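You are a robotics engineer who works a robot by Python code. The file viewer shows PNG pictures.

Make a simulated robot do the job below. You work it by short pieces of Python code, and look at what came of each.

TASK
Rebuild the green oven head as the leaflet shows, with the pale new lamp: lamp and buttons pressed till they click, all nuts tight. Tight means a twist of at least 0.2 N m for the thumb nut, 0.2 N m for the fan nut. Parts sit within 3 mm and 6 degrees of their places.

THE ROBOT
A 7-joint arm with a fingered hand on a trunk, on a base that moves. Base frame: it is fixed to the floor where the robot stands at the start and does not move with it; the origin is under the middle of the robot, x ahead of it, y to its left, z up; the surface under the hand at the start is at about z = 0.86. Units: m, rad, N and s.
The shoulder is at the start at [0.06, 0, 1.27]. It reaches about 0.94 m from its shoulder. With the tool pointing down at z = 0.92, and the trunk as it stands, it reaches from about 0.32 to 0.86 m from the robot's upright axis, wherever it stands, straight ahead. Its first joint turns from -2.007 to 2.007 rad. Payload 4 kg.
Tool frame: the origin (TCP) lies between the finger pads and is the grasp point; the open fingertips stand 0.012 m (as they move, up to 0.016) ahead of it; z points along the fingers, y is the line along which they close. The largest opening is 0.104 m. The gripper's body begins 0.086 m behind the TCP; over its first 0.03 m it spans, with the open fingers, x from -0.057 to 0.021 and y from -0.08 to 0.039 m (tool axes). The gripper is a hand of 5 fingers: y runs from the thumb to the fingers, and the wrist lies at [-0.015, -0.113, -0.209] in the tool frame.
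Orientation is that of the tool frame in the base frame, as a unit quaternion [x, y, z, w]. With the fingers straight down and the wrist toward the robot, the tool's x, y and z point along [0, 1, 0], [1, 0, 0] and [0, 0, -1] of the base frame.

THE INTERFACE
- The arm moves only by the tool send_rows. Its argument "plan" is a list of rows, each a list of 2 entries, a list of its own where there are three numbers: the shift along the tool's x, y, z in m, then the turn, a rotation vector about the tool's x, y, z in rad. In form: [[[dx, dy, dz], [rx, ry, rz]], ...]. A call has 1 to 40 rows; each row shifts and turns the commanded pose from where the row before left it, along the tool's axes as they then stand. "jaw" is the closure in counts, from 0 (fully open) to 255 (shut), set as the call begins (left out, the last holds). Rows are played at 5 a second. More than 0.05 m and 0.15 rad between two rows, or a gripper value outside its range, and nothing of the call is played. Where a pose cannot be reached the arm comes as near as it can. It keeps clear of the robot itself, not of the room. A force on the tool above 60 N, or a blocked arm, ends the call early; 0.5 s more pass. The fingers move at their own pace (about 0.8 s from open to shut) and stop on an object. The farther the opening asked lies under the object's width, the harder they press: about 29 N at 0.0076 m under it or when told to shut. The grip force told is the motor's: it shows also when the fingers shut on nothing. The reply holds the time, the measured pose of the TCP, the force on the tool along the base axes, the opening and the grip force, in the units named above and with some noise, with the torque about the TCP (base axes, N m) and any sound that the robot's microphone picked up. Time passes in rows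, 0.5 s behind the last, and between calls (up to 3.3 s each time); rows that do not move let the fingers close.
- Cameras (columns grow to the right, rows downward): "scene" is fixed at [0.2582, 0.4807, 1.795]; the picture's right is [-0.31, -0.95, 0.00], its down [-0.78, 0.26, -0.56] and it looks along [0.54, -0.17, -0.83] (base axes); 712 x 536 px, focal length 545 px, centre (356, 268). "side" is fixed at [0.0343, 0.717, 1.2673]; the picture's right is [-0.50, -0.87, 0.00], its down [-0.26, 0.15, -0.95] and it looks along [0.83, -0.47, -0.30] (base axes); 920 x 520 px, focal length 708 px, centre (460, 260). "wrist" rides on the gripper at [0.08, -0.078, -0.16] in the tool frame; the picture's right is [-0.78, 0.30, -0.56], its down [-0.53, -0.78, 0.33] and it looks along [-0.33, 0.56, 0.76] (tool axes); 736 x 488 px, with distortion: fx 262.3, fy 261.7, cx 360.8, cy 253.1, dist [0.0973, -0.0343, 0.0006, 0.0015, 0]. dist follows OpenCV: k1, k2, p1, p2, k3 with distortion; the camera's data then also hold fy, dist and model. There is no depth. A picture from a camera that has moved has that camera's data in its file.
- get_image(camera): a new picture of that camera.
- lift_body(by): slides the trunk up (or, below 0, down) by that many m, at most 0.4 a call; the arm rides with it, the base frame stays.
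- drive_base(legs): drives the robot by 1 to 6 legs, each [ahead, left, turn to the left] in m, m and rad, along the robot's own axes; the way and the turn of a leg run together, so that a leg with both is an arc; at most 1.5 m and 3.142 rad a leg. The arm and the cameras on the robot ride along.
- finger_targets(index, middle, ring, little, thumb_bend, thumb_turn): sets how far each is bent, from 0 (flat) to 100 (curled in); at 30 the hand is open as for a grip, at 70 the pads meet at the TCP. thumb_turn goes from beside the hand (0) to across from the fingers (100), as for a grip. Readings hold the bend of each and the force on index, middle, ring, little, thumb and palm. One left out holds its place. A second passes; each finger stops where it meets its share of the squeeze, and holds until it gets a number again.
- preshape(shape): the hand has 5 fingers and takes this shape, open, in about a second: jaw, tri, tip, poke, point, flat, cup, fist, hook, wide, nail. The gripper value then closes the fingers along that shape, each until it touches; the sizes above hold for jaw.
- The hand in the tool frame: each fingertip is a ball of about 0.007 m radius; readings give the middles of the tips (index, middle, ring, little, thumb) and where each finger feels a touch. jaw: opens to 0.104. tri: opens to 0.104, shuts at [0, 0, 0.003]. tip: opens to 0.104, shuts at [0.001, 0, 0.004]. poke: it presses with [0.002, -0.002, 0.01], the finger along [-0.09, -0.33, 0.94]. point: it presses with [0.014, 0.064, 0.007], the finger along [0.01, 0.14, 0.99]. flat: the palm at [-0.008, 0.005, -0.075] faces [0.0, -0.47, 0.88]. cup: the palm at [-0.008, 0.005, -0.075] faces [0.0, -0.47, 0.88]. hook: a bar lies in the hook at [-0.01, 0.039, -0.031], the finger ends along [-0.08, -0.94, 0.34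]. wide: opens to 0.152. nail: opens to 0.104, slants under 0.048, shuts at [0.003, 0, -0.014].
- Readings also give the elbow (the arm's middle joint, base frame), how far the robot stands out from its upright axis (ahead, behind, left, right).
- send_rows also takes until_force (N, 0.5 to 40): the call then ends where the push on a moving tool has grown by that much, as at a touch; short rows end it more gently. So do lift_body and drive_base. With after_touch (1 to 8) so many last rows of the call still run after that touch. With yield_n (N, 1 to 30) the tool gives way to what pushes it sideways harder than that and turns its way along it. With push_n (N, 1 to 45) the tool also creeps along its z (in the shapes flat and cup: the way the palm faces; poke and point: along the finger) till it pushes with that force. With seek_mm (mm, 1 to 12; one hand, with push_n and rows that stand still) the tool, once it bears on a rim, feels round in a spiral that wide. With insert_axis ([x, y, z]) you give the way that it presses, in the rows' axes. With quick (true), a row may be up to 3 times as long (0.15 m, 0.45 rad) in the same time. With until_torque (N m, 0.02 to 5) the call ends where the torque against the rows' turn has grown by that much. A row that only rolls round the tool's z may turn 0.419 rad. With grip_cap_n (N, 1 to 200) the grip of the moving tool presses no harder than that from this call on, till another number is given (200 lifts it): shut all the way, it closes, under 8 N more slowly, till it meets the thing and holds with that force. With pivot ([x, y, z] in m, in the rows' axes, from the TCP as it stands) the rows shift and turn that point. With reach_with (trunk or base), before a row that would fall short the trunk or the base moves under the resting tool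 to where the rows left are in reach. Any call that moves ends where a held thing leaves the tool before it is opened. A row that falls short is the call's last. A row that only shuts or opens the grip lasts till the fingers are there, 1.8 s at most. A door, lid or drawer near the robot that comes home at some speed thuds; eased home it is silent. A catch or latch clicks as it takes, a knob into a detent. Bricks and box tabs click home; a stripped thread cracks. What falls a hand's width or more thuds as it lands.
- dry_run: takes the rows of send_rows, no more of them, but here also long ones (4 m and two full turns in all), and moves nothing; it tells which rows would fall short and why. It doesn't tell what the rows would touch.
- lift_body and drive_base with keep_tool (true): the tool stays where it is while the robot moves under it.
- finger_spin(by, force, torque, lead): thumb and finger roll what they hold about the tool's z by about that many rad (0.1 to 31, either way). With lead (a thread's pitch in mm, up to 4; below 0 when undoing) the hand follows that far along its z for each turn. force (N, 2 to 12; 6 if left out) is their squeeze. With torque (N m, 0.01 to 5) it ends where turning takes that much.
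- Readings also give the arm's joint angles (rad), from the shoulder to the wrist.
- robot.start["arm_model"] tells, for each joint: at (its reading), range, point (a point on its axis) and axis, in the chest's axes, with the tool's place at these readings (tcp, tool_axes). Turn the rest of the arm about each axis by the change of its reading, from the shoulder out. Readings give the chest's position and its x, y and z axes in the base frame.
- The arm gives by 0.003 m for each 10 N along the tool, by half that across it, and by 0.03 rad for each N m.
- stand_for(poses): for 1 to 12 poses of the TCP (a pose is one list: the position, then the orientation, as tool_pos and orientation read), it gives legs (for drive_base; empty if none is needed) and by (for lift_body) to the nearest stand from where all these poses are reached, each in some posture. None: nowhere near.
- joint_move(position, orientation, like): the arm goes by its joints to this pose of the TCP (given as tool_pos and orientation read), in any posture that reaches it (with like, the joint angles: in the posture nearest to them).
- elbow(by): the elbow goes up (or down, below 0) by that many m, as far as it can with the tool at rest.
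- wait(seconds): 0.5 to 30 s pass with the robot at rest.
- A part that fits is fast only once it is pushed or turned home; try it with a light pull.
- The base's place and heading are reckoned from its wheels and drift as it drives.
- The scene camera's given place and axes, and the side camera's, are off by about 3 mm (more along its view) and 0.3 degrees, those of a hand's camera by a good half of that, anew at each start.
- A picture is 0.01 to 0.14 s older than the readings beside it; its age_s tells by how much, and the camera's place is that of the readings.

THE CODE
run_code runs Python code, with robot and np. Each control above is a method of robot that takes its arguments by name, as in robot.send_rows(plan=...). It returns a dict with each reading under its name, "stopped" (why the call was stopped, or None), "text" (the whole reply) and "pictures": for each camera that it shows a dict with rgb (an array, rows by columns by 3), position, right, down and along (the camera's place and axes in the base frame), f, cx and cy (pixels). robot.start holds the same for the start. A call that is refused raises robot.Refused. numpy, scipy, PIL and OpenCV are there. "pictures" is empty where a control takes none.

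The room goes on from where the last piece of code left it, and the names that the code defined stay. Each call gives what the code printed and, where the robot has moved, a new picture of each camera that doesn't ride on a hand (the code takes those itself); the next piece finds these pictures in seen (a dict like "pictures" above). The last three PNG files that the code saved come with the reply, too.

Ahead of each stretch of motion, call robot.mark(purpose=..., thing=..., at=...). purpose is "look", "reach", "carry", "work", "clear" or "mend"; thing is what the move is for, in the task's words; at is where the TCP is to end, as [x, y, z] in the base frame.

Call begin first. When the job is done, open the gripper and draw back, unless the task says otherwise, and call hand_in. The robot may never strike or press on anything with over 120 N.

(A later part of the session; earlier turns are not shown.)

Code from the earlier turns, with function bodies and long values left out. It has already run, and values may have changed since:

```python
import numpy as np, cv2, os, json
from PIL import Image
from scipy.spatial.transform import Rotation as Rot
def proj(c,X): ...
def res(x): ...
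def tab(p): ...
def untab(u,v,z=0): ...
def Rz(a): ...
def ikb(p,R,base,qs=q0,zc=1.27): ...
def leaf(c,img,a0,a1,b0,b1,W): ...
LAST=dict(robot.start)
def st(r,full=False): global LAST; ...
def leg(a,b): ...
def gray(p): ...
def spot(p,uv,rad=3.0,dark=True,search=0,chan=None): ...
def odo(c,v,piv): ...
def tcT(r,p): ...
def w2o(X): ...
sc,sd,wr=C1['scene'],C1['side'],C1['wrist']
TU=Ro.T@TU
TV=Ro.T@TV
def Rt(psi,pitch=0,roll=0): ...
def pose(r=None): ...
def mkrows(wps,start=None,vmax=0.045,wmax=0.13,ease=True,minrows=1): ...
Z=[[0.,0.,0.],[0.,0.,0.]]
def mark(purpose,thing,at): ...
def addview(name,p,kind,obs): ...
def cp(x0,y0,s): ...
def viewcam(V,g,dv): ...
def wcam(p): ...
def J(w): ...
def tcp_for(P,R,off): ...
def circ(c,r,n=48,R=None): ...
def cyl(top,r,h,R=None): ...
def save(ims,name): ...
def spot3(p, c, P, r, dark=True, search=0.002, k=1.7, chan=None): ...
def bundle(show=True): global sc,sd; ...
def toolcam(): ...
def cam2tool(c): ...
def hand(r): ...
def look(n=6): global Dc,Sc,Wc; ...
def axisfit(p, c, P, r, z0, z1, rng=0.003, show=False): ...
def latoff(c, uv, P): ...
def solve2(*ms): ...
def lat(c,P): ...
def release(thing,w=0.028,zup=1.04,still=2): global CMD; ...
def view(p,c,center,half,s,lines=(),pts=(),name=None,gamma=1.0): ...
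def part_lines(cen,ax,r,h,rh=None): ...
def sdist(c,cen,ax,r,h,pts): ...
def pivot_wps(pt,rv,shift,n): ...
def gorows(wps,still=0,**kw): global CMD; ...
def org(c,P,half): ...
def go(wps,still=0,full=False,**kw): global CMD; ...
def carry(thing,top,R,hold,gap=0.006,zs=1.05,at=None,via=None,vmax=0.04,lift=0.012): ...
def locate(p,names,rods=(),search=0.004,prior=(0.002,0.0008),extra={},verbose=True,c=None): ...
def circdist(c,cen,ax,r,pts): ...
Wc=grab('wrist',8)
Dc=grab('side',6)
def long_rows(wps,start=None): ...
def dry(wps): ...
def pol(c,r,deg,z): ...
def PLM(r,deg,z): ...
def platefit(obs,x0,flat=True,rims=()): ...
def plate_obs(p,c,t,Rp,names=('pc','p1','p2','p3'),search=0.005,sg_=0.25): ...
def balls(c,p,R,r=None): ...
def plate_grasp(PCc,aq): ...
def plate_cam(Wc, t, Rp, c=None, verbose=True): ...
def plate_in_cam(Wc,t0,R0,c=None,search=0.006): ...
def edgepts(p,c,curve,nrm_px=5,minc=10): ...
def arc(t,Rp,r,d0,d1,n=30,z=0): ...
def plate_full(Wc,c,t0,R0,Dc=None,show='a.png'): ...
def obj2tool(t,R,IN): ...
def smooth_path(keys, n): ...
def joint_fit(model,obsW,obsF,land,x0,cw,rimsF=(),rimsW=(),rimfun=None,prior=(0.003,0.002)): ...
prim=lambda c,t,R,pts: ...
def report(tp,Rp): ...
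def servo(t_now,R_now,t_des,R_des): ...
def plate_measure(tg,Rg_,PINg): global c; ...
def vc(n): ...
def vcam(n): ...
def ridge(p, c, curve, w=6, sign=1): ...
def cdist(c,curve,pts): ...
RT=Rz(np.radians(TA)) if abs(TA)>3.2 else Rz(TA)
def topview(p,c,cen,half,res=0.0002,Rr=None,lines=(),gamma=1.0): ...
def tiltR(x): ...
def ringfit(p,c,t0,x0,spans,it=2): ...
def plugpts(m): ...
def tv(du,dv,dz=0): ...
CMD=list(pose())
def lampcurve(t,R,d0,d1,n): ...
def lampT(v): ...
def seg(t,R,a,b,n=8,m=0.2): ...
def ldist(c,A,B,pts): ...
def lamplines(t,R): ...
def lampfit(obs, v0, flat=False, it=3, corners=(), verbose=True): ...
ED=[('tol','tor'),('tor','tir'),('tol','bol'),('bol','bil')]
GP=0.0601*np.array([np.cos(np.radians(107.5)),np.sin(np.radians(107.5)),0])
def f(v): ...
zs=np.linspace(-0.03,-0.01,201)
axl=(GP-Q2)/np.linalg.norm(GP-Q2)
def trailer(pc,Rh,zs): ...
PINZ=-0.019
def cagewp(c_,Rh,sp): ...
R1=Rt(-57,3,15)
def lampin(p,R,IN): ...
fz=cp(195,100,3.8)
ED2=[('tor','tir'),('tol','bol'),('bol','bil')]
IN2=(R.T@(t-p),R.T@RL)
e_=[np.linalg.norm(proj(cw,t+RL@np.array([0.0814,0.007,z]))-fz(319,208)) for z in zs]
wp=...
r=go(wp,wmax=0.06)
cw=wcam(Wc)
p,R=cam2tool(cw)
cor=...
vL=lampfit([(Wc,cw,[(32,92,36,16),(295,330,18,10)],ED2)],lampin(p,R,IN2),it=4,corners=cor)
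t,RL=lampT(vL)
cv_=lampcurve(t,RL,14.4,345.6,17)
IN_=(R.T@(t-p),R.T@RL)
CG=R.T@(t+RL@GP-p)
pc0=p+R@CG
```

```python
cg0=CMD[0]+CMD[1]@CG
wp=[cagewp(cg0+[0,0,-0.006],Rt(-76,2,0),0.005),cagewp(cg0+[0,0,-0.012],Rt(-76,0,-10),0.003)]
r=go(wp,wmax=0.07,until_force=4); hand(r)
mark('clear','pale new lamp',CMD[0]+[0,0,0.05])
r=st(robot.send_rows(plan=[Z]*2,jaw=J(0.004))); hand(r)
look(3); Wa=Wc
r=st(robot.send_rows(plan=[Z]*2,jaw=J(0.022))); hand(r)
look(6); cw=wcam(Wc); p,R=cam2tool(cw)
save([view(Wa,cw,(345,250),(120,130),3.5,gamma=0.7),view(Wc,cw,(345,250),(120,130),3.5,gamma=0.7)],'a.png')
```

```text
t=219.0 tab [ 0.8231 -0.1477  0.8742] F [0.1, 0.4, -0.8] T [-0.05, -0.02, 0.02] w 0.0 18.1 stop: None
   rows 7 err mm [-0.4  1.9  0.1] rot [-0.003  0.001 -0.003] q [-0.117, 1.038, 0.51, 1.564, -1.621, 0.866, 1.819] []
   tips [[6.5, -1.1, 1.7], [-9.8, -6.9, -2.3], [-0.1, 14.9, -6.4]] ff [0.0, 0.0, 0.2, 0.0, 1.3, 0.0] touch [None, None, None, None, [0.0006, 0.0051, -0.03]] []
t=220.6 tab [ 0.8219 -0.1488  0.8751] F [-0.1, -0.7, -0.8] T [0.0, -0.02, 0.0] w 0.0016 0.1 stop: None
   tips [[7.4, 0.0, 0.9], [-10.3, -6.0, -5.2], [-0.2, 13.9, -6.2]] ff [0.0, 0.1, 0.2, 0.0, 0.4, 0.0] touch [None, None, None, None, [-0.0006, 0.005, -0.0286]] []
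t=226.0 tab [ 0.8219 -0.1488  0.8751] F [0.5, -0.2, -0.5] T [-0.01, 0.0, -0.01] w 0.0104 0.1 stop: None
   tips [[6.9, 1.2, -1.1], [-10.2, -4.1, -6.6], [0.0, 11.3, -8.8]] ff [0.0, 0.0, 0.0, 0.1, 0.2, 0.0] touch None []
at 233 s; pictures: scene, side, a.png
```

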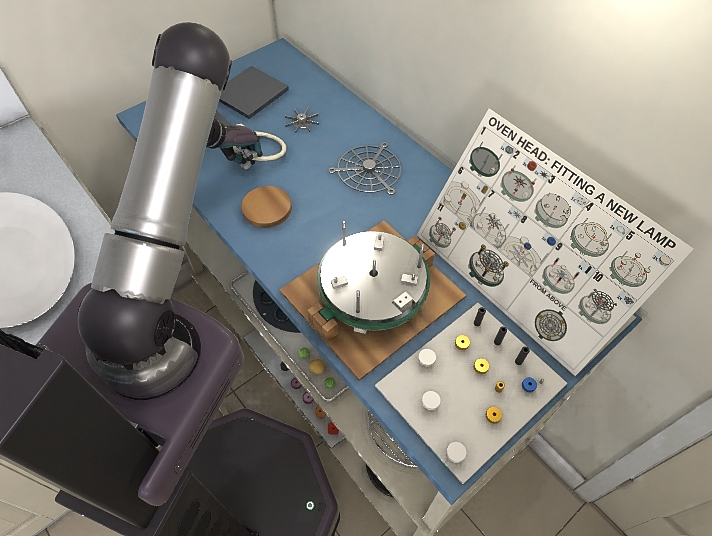

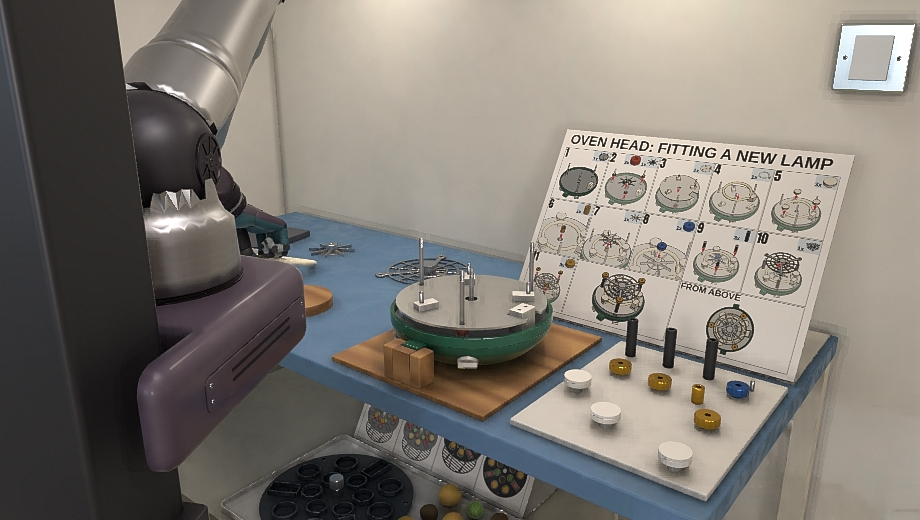

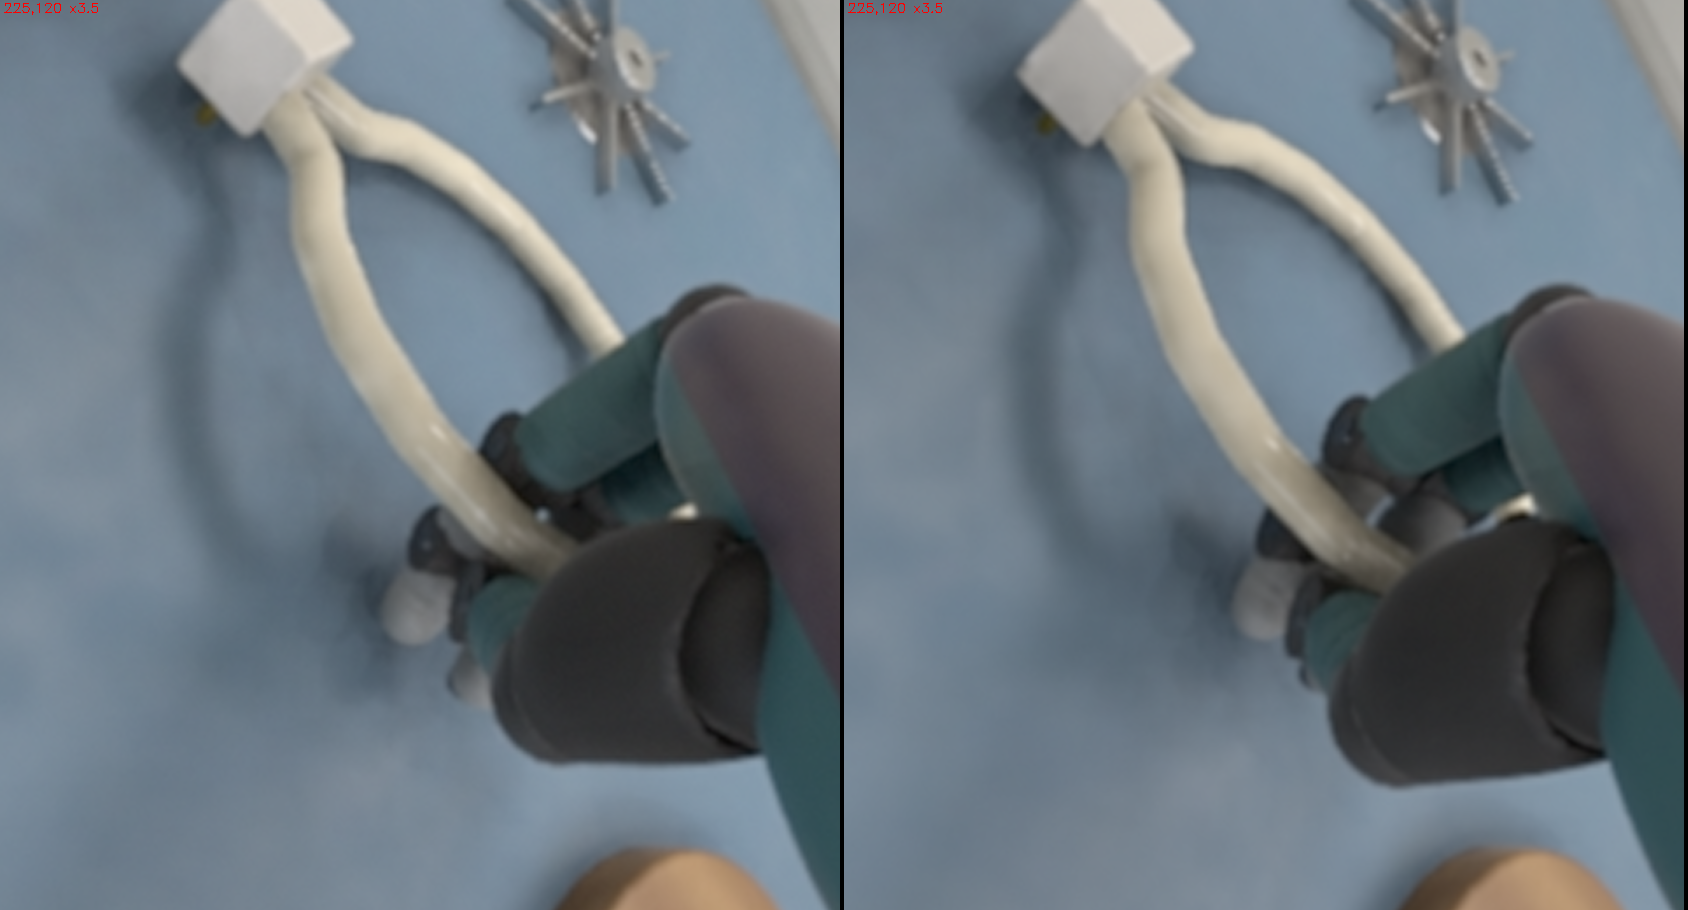

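```python
r=st(robot.send_rows(plan=[Z]*3,jaw=J(0.05))); hand(r); print(r['bend'])
look(6); cw=wcam(Wc); p,R=cam2tool(cw)
save([view(Wc,cw,(330,250),(140,140),3.5,gamma=0.7),view(Sc,sc,p,(65,55),6)],'a.png')
```

```text
t=238.2 tab [ 0.8219 -0.1488  0.8752] F [-0.5, 0.8, 1.0] T [0.0, 0.03, -0.01] w 0.0483 0.1 stop: None
   tips [[9.1, 32.3, 3.8], [-8.0, 31.3, 4.0], [-0.7, -33.0, 2.7]] ff [0.0, 0.0, 0.1, 0.0, 0.0, 0.1] touch None []
[51.0, 51.0, 95.0, 96.0, 52.0, 100.0]
at 238 s; pictures: scene, side, a.png
```

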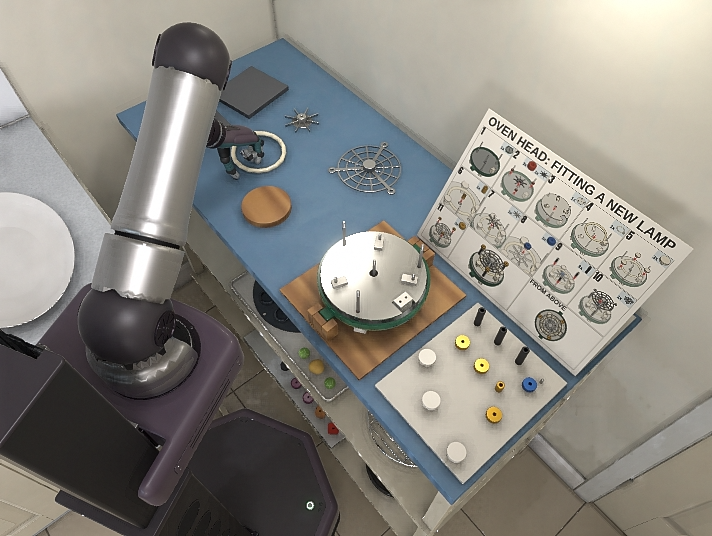

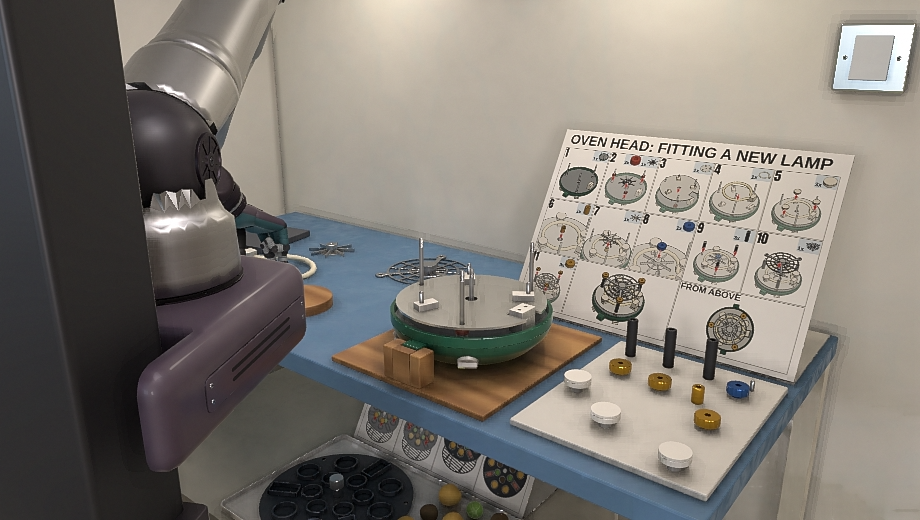

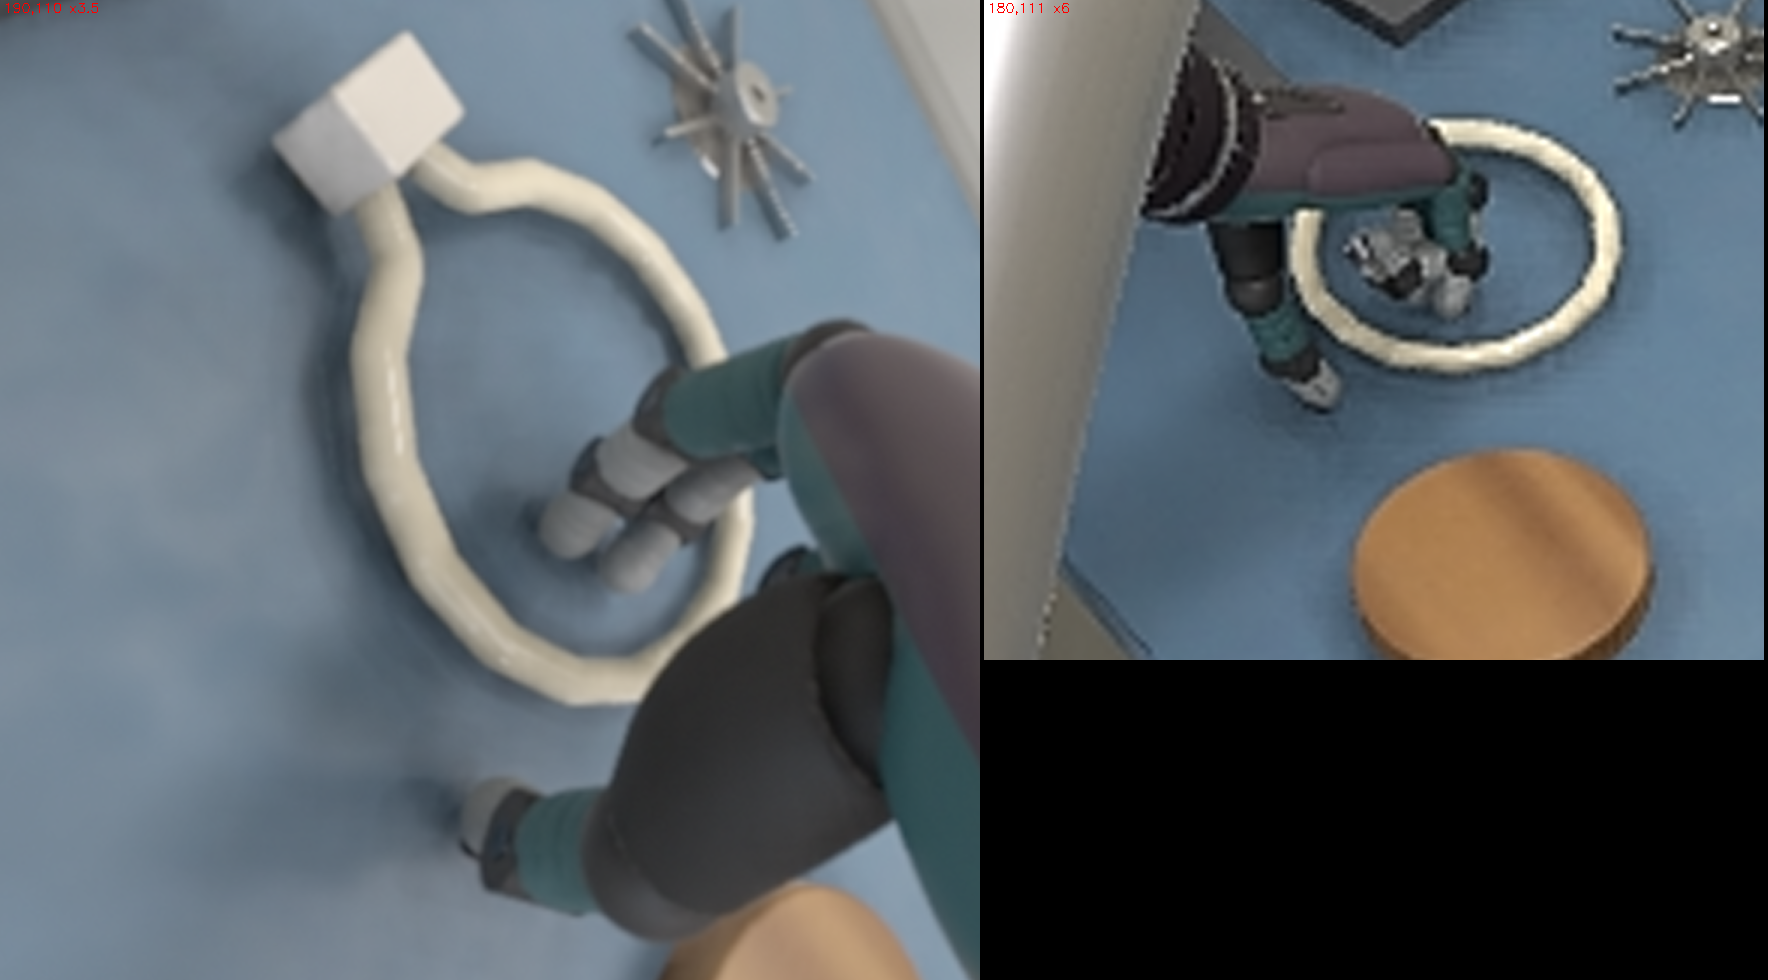

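```python
fz=cp(190,110,3.5)
cor=[(cw,n,fz(*q)) for n,q in dict(tol=(334,86),tor=(409,29),tir=(467,113),til=(394,176),bol=(270,140),bil=(334,218)).items()]
yl=np.radians(3); tilt0=np.radians(6.2)*(RT@Rz(yl))[:,1]*-1
vL=lampfit([(Wc,cw,[(28,135,50,17),(292,335,18,11)],ED)],np.r_[untab(0.853,-0.2,0.871),yl,tilt0[:2]],it=4,corners=cor); t,RL=lampT(vL)
print('pins',[tab(t+RL@np.array([0.0814,s_,PINZ])) for s_ in(-0.007,0.007)],'tail',tab(t+RL@np.array([-0.0611,0,-0.005])),'plug tilt',np.degrees(np.arcsin(RL[2,0])),np.degrees(np.arcsin(RL[2,1])))
W26=Wc
def plug_grasp(t,RL,rel=8):
    Rg=RL@np.array([[0,1,0],[1,0,0],[0,0,-1.]]).T@Rt(0).T@Rt(0,rel)
    return tcp_for(t+RL@np.array([0.0814,0,0.0052]),Rg,[0,-0.0003,0.0036]),Rg
g0,Rg=plug_grasp(t,RL); print(tab(g0),Rg[:,1]@TU,Rg[:,1]@TV,Rg[2,1],Rg[2,2])
pc_,Rc_=cam2tool(cw); off=CMD[0]-pc_; print(off)
p0=CMD[0].copy(); hov=g0+[0,0,0.024]
Rmid=CMD[1]@Rot.from_rotvec(Rot.from_matrix(CMD[1].T@Rg).as_rotvec()*0.5).as_matrix()
wp=[(p0+[0,0,0.03],None,0.015),((p0+hov)/2*[1,1,0]+[0,0,0.925],Rmid),(hov,Rg)]
t_=robot.dry_run(plan=mkrows(wp+[(g0,Rg)])[0])['text']; print(t_[:200])
if t_.startswith('every row'):
    mark('reach','pale new lamp (plug)',g0)
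    r=go(wp,jaw=J(0.033),still=1); hand(r)
    look(6); cw=wcam(Wc); p,R=cam2tool(cw)
    save([view(Wc,cw,(330,320),(170,160),3,lamplines(t,RL)+balls(cw,p,R),gamma=0.7),view(Dc,sd,g0,(45,45),9,lamplines(t,RL))],'a.png')
```

```text
lamp [ 0.8481 -0.2035  0.87  ] yaw,tilt [ 5.26  1.53 -4.07] rms 0.46 n 112
pins [array([ 0.931 , -0.2031,  0.8573]), array([ 0.9297, -0.1891,  0.8571])] tail [ 0.7878 -0.2091  0.8604] plug tilt 4.323341675682766 -0.502604486369016
[ 0.929  -0.196   0.8849] 0.9938278001344354 0.09052557028093108 -0.0641203930529178 -0.9979036162752819
[0.0003 0.0005 0.0002]
every row is in reach
fingertips at the last pose, as now bent (base frame): [[1.35, 0.46, 0.879], [1.357, 0.445, 0.879], [1.334, 0.414, 0.941], [1.338, 0.404, 0.948], [1.296, 0.422, 0.884]]
t=241.8 tab [ 0.9283 -0.1937  0.9092] F [0.8, 0.6, -0.6] T [-0.03, 0.0, -0.01] w 0.0312 0.0 stop: None
   rows 14 err mm [-1.5  1.8  0.3] rot [-0.002 -0.001 -0.003] q [0.209, 1.485, 1.25, 0.948, -0.988, 0.852, -0.62] []
   tips [[8.9, 23.2, 4.3], [-8.3, 22.4, 4.0], [-0.4, -24.3, 2.5]] ff [0.0, 0.0, 0.0, 0.0, 0.1, 0.0] touch None []
at 242 s; pictures: scene, side, a.png
```

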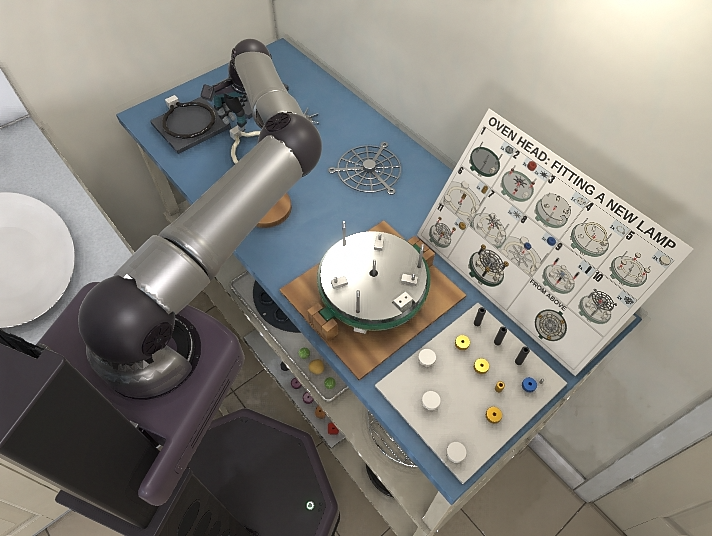

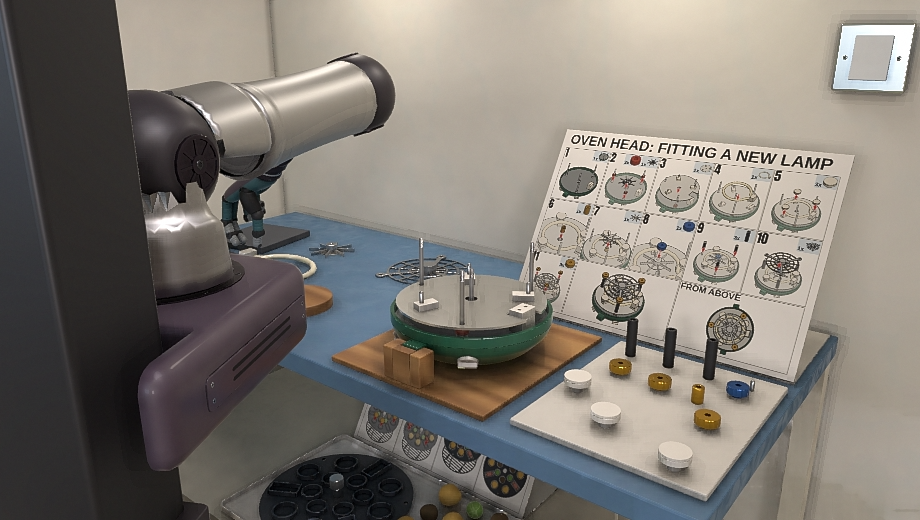

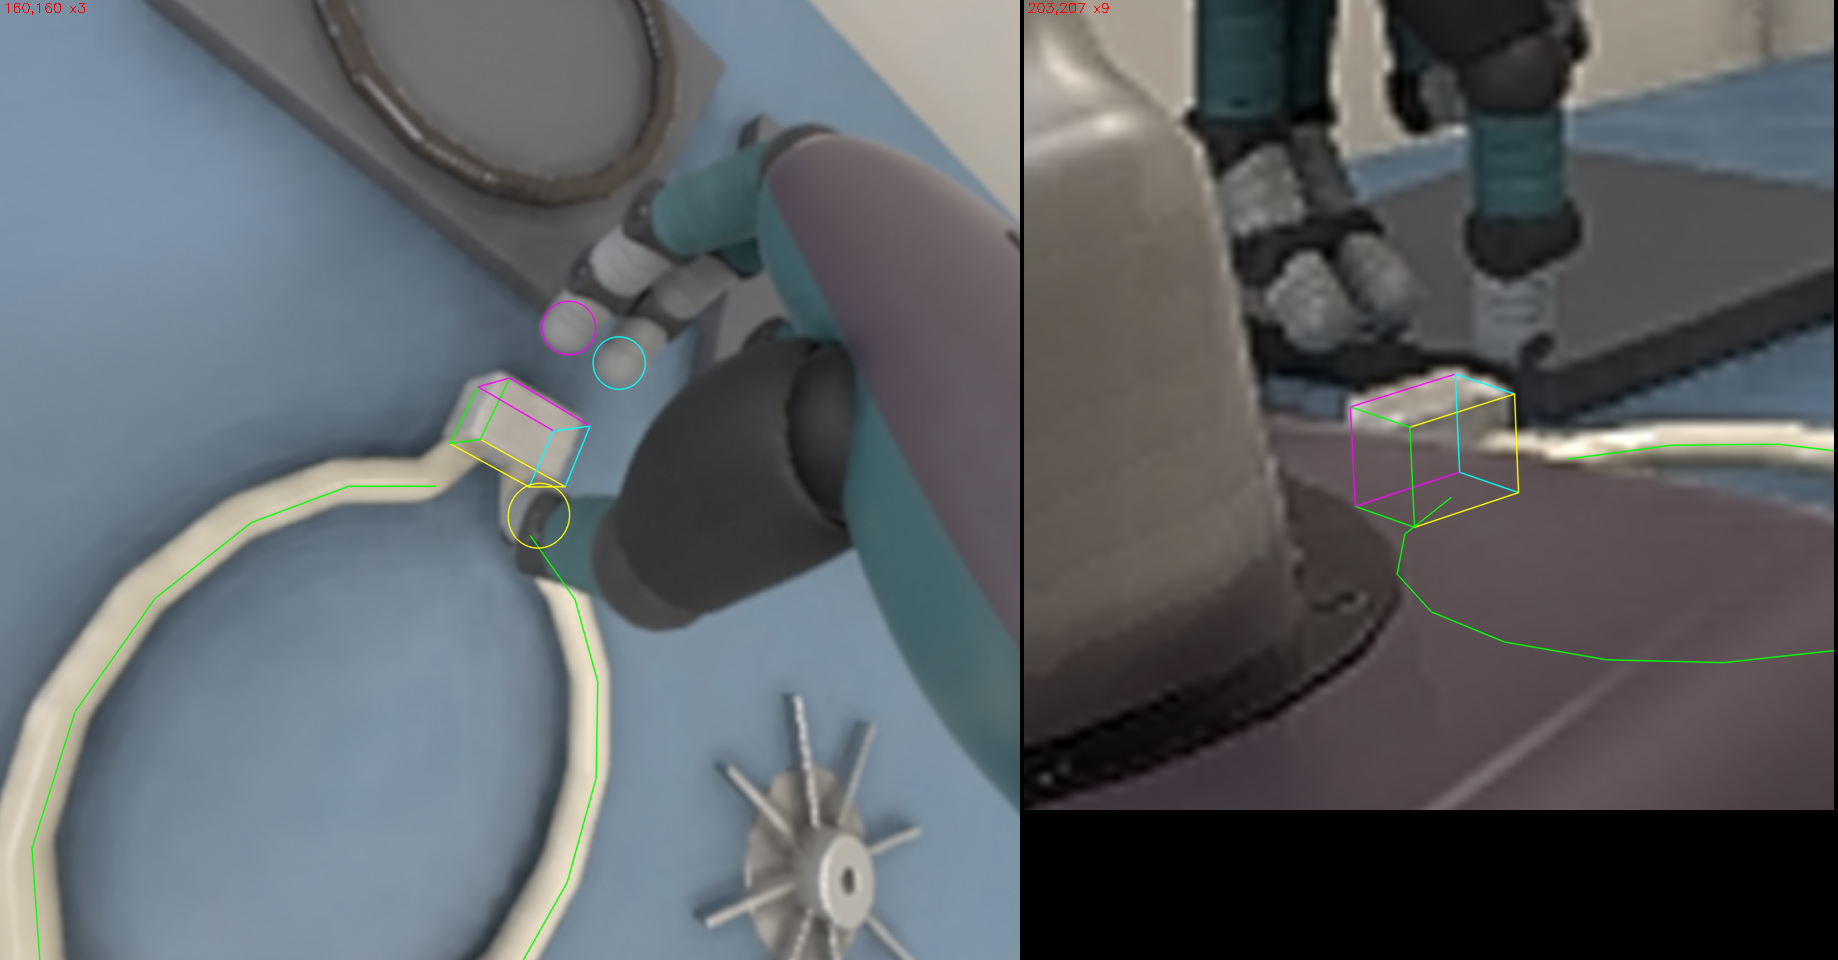

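```python
W27=Wc; cw27=cw
SP2=[(22,140,60,17),(245,322,36,14)]
vL=lampfit([(Wc,cw,SP2,[])],vL,it=3)
save([view(Wc,cw,(330,305),(36,32),13,gamma=0.7)],'b.png')
vL=lampfit([(Wc,cw,SP2,[('tol','tor'),('bol','bil')])],vL,it=3); t,RL=lampT(vL)
print('pins',[tab(t+RL@np.array([0.0814,s_,PINZ])) for s_ in(-0.007,0.007)],'tail',tab(t+RL@np.array([-0.0611,0,-0.005])),'plug tilt',np.degrees(np.arcsin(RL[2,0])),np.degrees(np.arcsin(RL[2,1])))
save([view(Wc,cw,(300,350),(140,130),3.5,lamplines(t,RL),gamma=0.7),view(Wc,cw,(330,305),(36,32),13,lamplines(t,RL),gamma=0.7)],'a.png')
```

```text
lamp [ 0.8479 -0.2009  0.8704] yaw,tilt [ 6.1   1.28 -4.44] rms 0.14 n 93
   lamp [ 0.8479 -0.2009  0.8707] yaw,tilt [ 5.92  1.58 -4.37] rms 0.21 n 109
pins [array([ 0.9308, -0.1995,  0.8584]), array([ 0.9294, -0.1856,  0.8582])] tail [ 0.7877 -0.2072  0.8608] plug tilt 4.601079145688882 -0.6453663748113984
at 242 s; pictures: b.png, a.png
```

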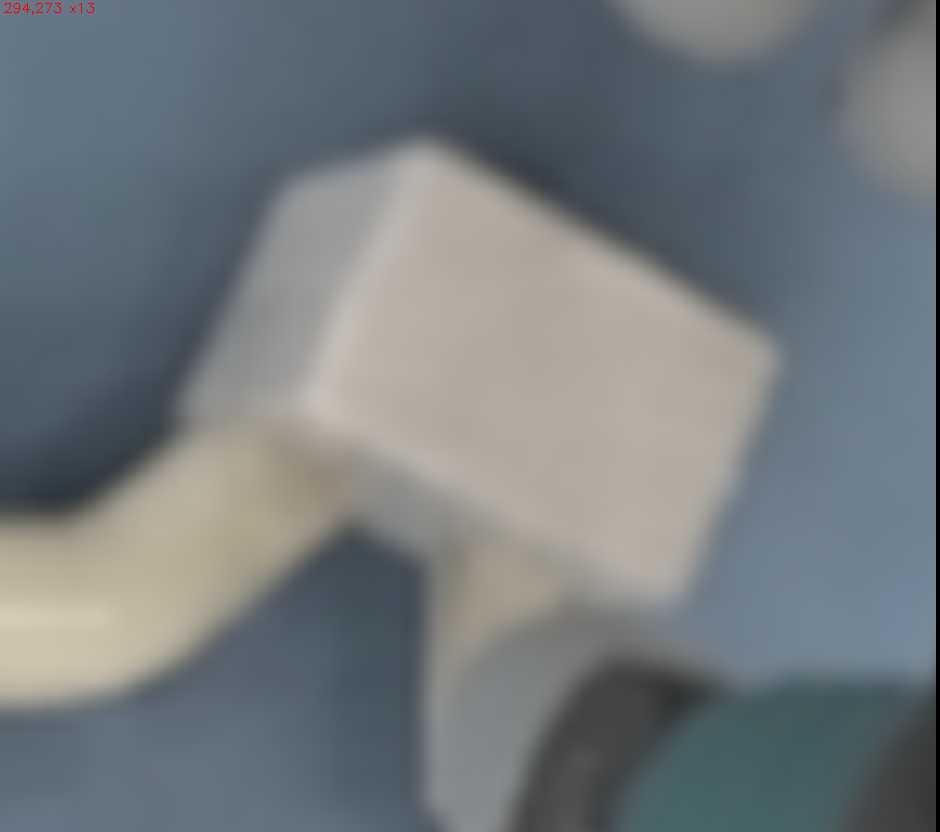

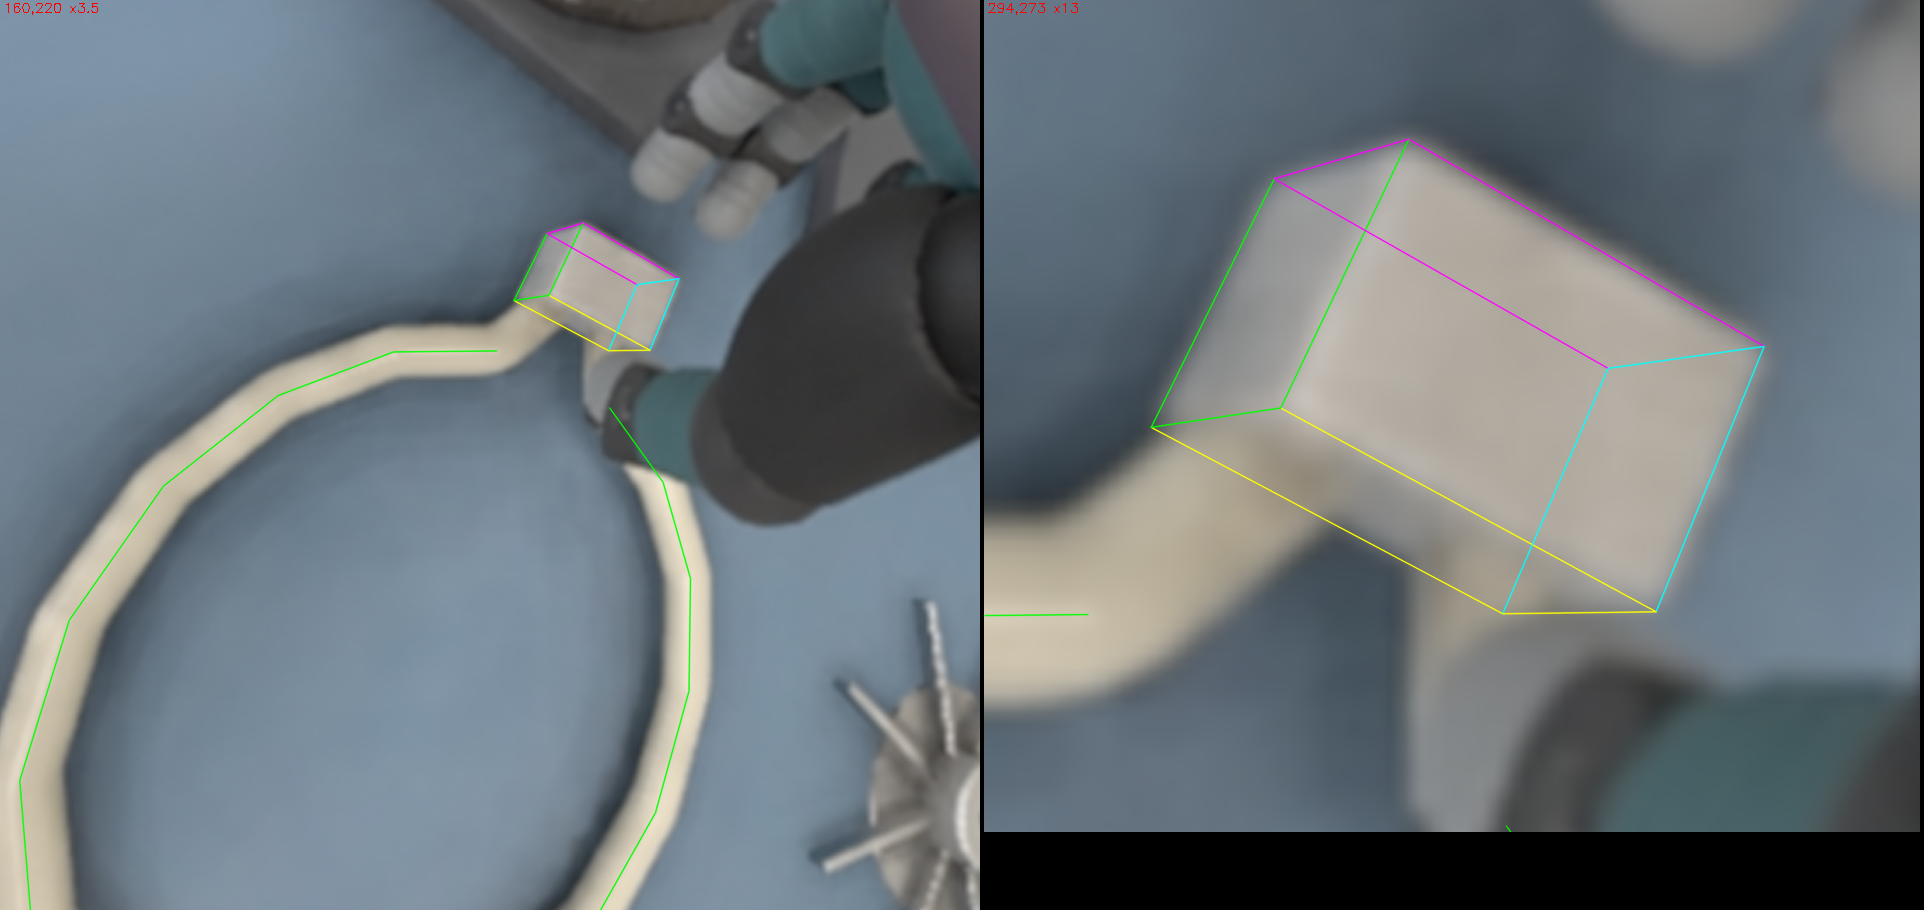

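```python
def plug_grasp(t,RL,rel=5):
    Rg=RL@np.array([[0,1,0],[1,0,0],[0,0,-1.]]).T@Rt(0).T@Rt(0,rel)
    return tcp_for(t+RL@np.array([0.0668,0,0.0065]),Rg,[0,-0.0148,0.0028]),Rg
RLc=Rz(np.radians(5.95))@RT@Rot.from_rotvec([0,-np.radians(5.0),0]).as_matrix()
g0,Rg=plug_grasp(t+RL@np.array([0.08,0,0])-RLc@np.array([0.08,0,0]),RLc)
pc_,Rc_=cam2tool(cw); off=CMD[0]-pc_; print(off,tab(g0))
tg=g0+off
r=go([(tg+[0,0,0.008],Rg,0.006),(tg,Rg,0.003)],until_force=3,still=1); hand(r)
look(6); cw=wcam(Wc); p,R=cam2tool(cw)
SP2=[(22,125,50,19),(250,318,32,15)]; ED3=[('tol','tor'),('bol','bil'),('tol','bol')]
vL=lampfit([(Wc,cw,SP2,ED3)],vL,it=3); t,RL=lampT(vL)
print('tips in lamp frame',np.round([(RL.T@(p+R@np.array(LAST['fingertips'][i])-t))*1e3 for i in (0,1,4)],1))
save([view(Wc,cw,(320,350),(140,130),3.5,lamplines(t,RL)+balls(cw,p,R),gamma=0.7),view(Dc,sd,g0,(35,35),12,lamplines(t,RL)[1:5]+balls(sd,p,R))],'a.png')
```

```text
[ 0.0017 -0.0009 -0.001 ] [ 0.9283 -0.1925  0.8853]
t=243.7 tab [ 0.9284 -0.1935  0.8857] F [-0.3, -0.5, -1.0] T [0.01, 0.01, -0.02] w 0.0312 0.0 stop: None
   rows 7 err mm [-1.2  0.   1.5] rot [-0.003 -0.005 -0.003] q [0.246, 1.56, 1.293, 0.965, -1.009, 0.794, -0.675] []
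   tips [[8.9, 23.2, 4.3], [-8.3, 22.4, 4.0], [-0.4, -24.3, 2.5]] ff [0.0, 0.0, 0.0, 0.0, 0.1, 0.1] touch None []
   lamp [ 0.8487 -0.202   0.8709] yaw,tilt [ 5.89  1.92 -4.1 ] rms 0.24 n 102
tips in lamp frame [[104.9   7.7   2.2]
 [104.1  -9.5   2.6]
 [ 57.6  -1.4   7.7]]
at 244 s; pictures: scene, side, a.png
```

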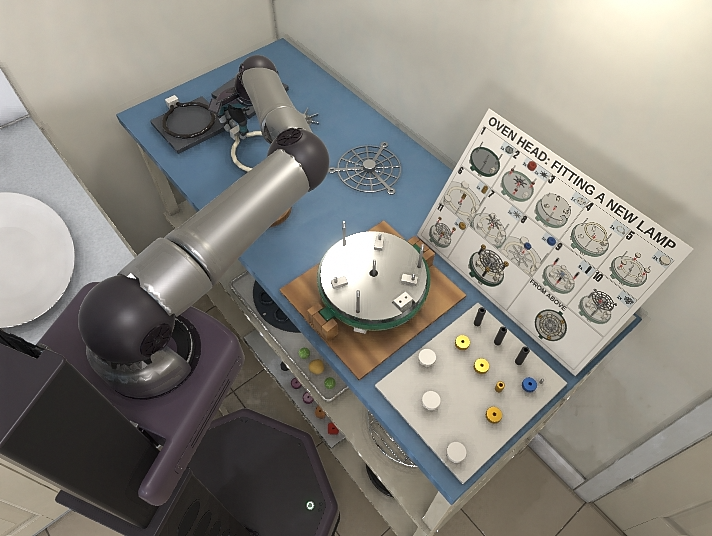

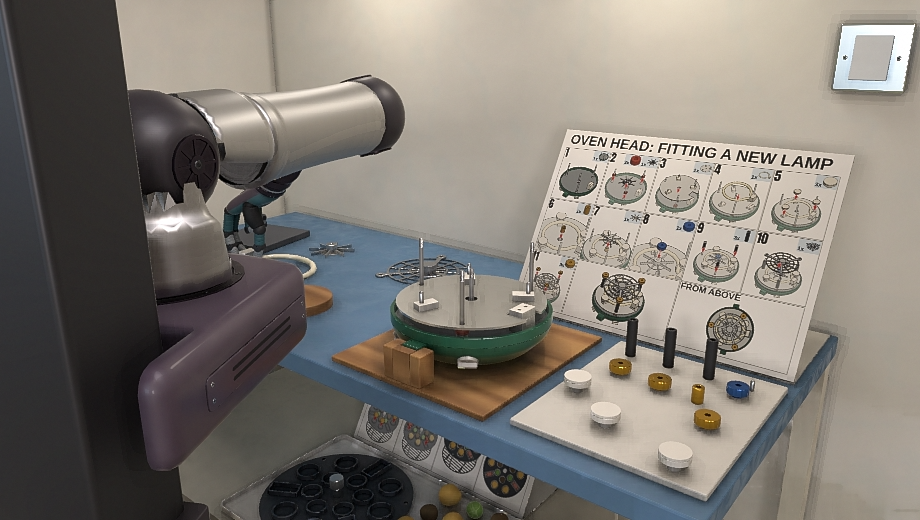

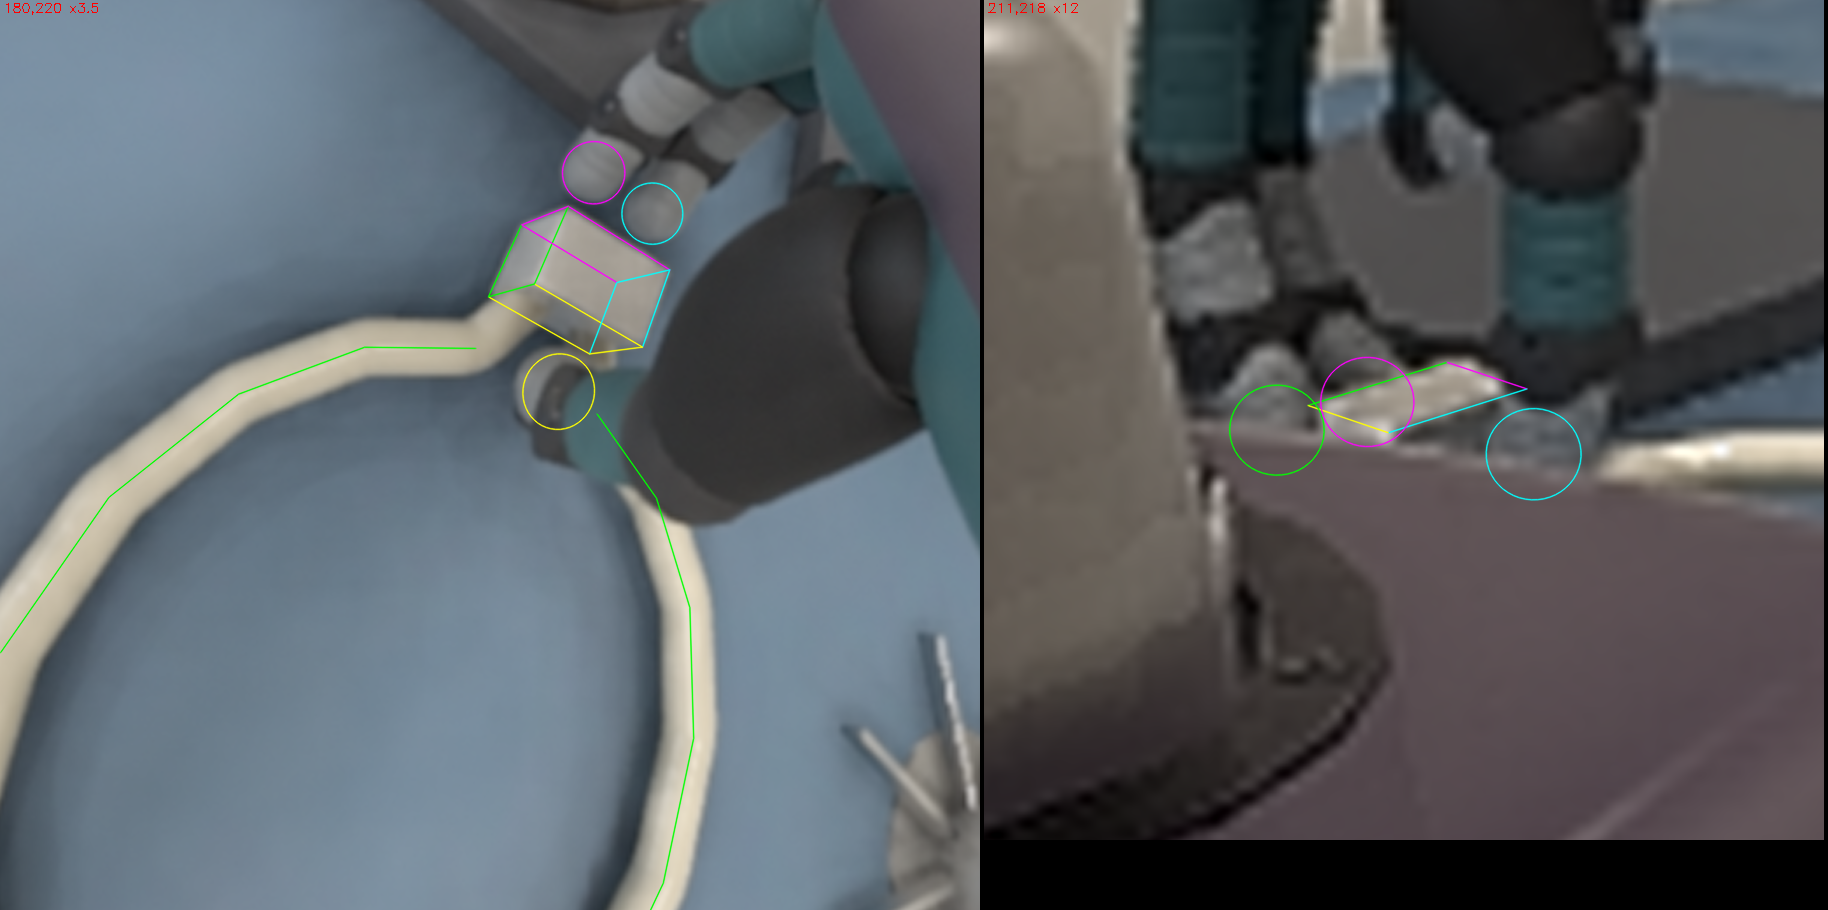

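```python
p0=CMD[0].copy()
r=gorows([(p0+RL[:,1]*0.0009-[0,0,0.0013],None)],still=4,jaw=255,grip_cap_n=7); hand(r)
look(4); cw=wcam(Wc); p,R=cam2tool(cw)
vL=lampfit([(Wc,cw,SP2,ED3)],vL,it=3); t,RL=lampT(vL); INa=(R.T@(t-p),R.T@RL)
print('tips in lamp frame',np.round([(RL.T@(p+R@np.array(LAST['fingertips'][i])-t))*1e3 for i in (0,1,4)],1))
ff=r['finger forces']
if ff[4]>4 and ff[0]+ff[1]>4:
    p0=CMD[0].copy()
    mark('carry','pale new lamp',untab(0.2937,-0.1553,0.962))
    r=gorows([(p0,None),(p0+[0,0,0.003],None),(p0+[0,0,0.009],None),(p0+[0,0,0.017],None),(p0+[0,0,0.024],None)],still=1,grip_cap_n=11); hand(r)
    look(6); cw=wcam(Wc); p,R=cam2tool(cw)
    vL=lampfit([(Wc,cw,SP2,ED3)],lampin(p,R,INa),it=4); t,RL=lampT(vL); INb=(R.T@(t-p),R.T@RL); print('turn in hand',np.degrees(Rot.from_matrix(INb[1]@INa[1].T).as_rotvec()))
    print('tips in lamp frame',np.round([(RL.T@(p+R@np.array(LAST['fingertips'][i])-t))*1e3 for i in (0,1,4)],1))
save([view(Wc,cw,(320,350),(140,130),3.5,lamplines(t,RL)+balls(cw,p,R),gamma=0.7),view(Dc,sd,p,(50,45),9)],'a.png')
```

```text
t=245.2 tab [ 0.9292 -0.1933  0.8846] F [0.1, -0.1, 0.5] T [0.04, -0.03, 0.01] w 0.0137 7.0 stop: None
   err mm [-0.1 -0.3  1.7] rot [-0.004 -0.007 -0.003] q [0.248, 1.562, 1.292, 0.969, -1.011, 0.789, -0.674] []
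   tips [[9.1, 13.8, 2.8], [-8.4, 13.8, 3.9], [-0.3, -15.1, 2.9]] ff [3.8, 2.9, 0.1, 0.1, 6.7, 0.1] touch [[0.0089, 0.0093, 0.0052], [-0.0091, 0.0089, 0.0038], None, None, [0.0001, -0.009, 0.0034]] []
   lamp [ 0.8489 -0.2009  0.8699] yaw,tilt [ 5.87  1.11 -4.42] rms 0.24 n 101
tips in lamp frame [[95.2  8.9  3.5]
 [95.1 -8.6  2.2]
 [66.4 -0.5  5.5]]
t=246.6 tab [ 0.9287 -0.1919  0.9084] F [0.9, 0.3, -1.2] T [0.01, -0.04, 0.02] w 0.014 10.8 stop: None
   err mm [-1.1  0.8  1.5] rot [-0.004 -0.007 -0.003] q [0.253, 1.518, 1.295, 0.988, -0.993, 0.81, -0.654] []
   tips [[9.1, 13.8, 2.8], [-8.8, 14.0, 3.9], [-0.3, -15.1, 2.9]] ff [4.8, 5.0, 0.0, 0.1, 10.0, 0.0] touch [[0.0098, 0.0088, 0.0042], [-0.0091, 0.0088, 0.0042], None, None, [0.0002, -0.008, 0.0016]] []
   lamp [ 0.8492 -0.2008  0.892 ] yaw,tilt [ 5.85  2.46 -5.5 ] rms 0.24 n 102
turn in hand [-1.5244  0.738  -0.1128]
tips in lamp frame [[95.3  8.9  3. ]
 [95.3 -9.   1.9]
 [66.5 -0.4  5.8]]
at 247 s; pictures: scene, side, a.png
```

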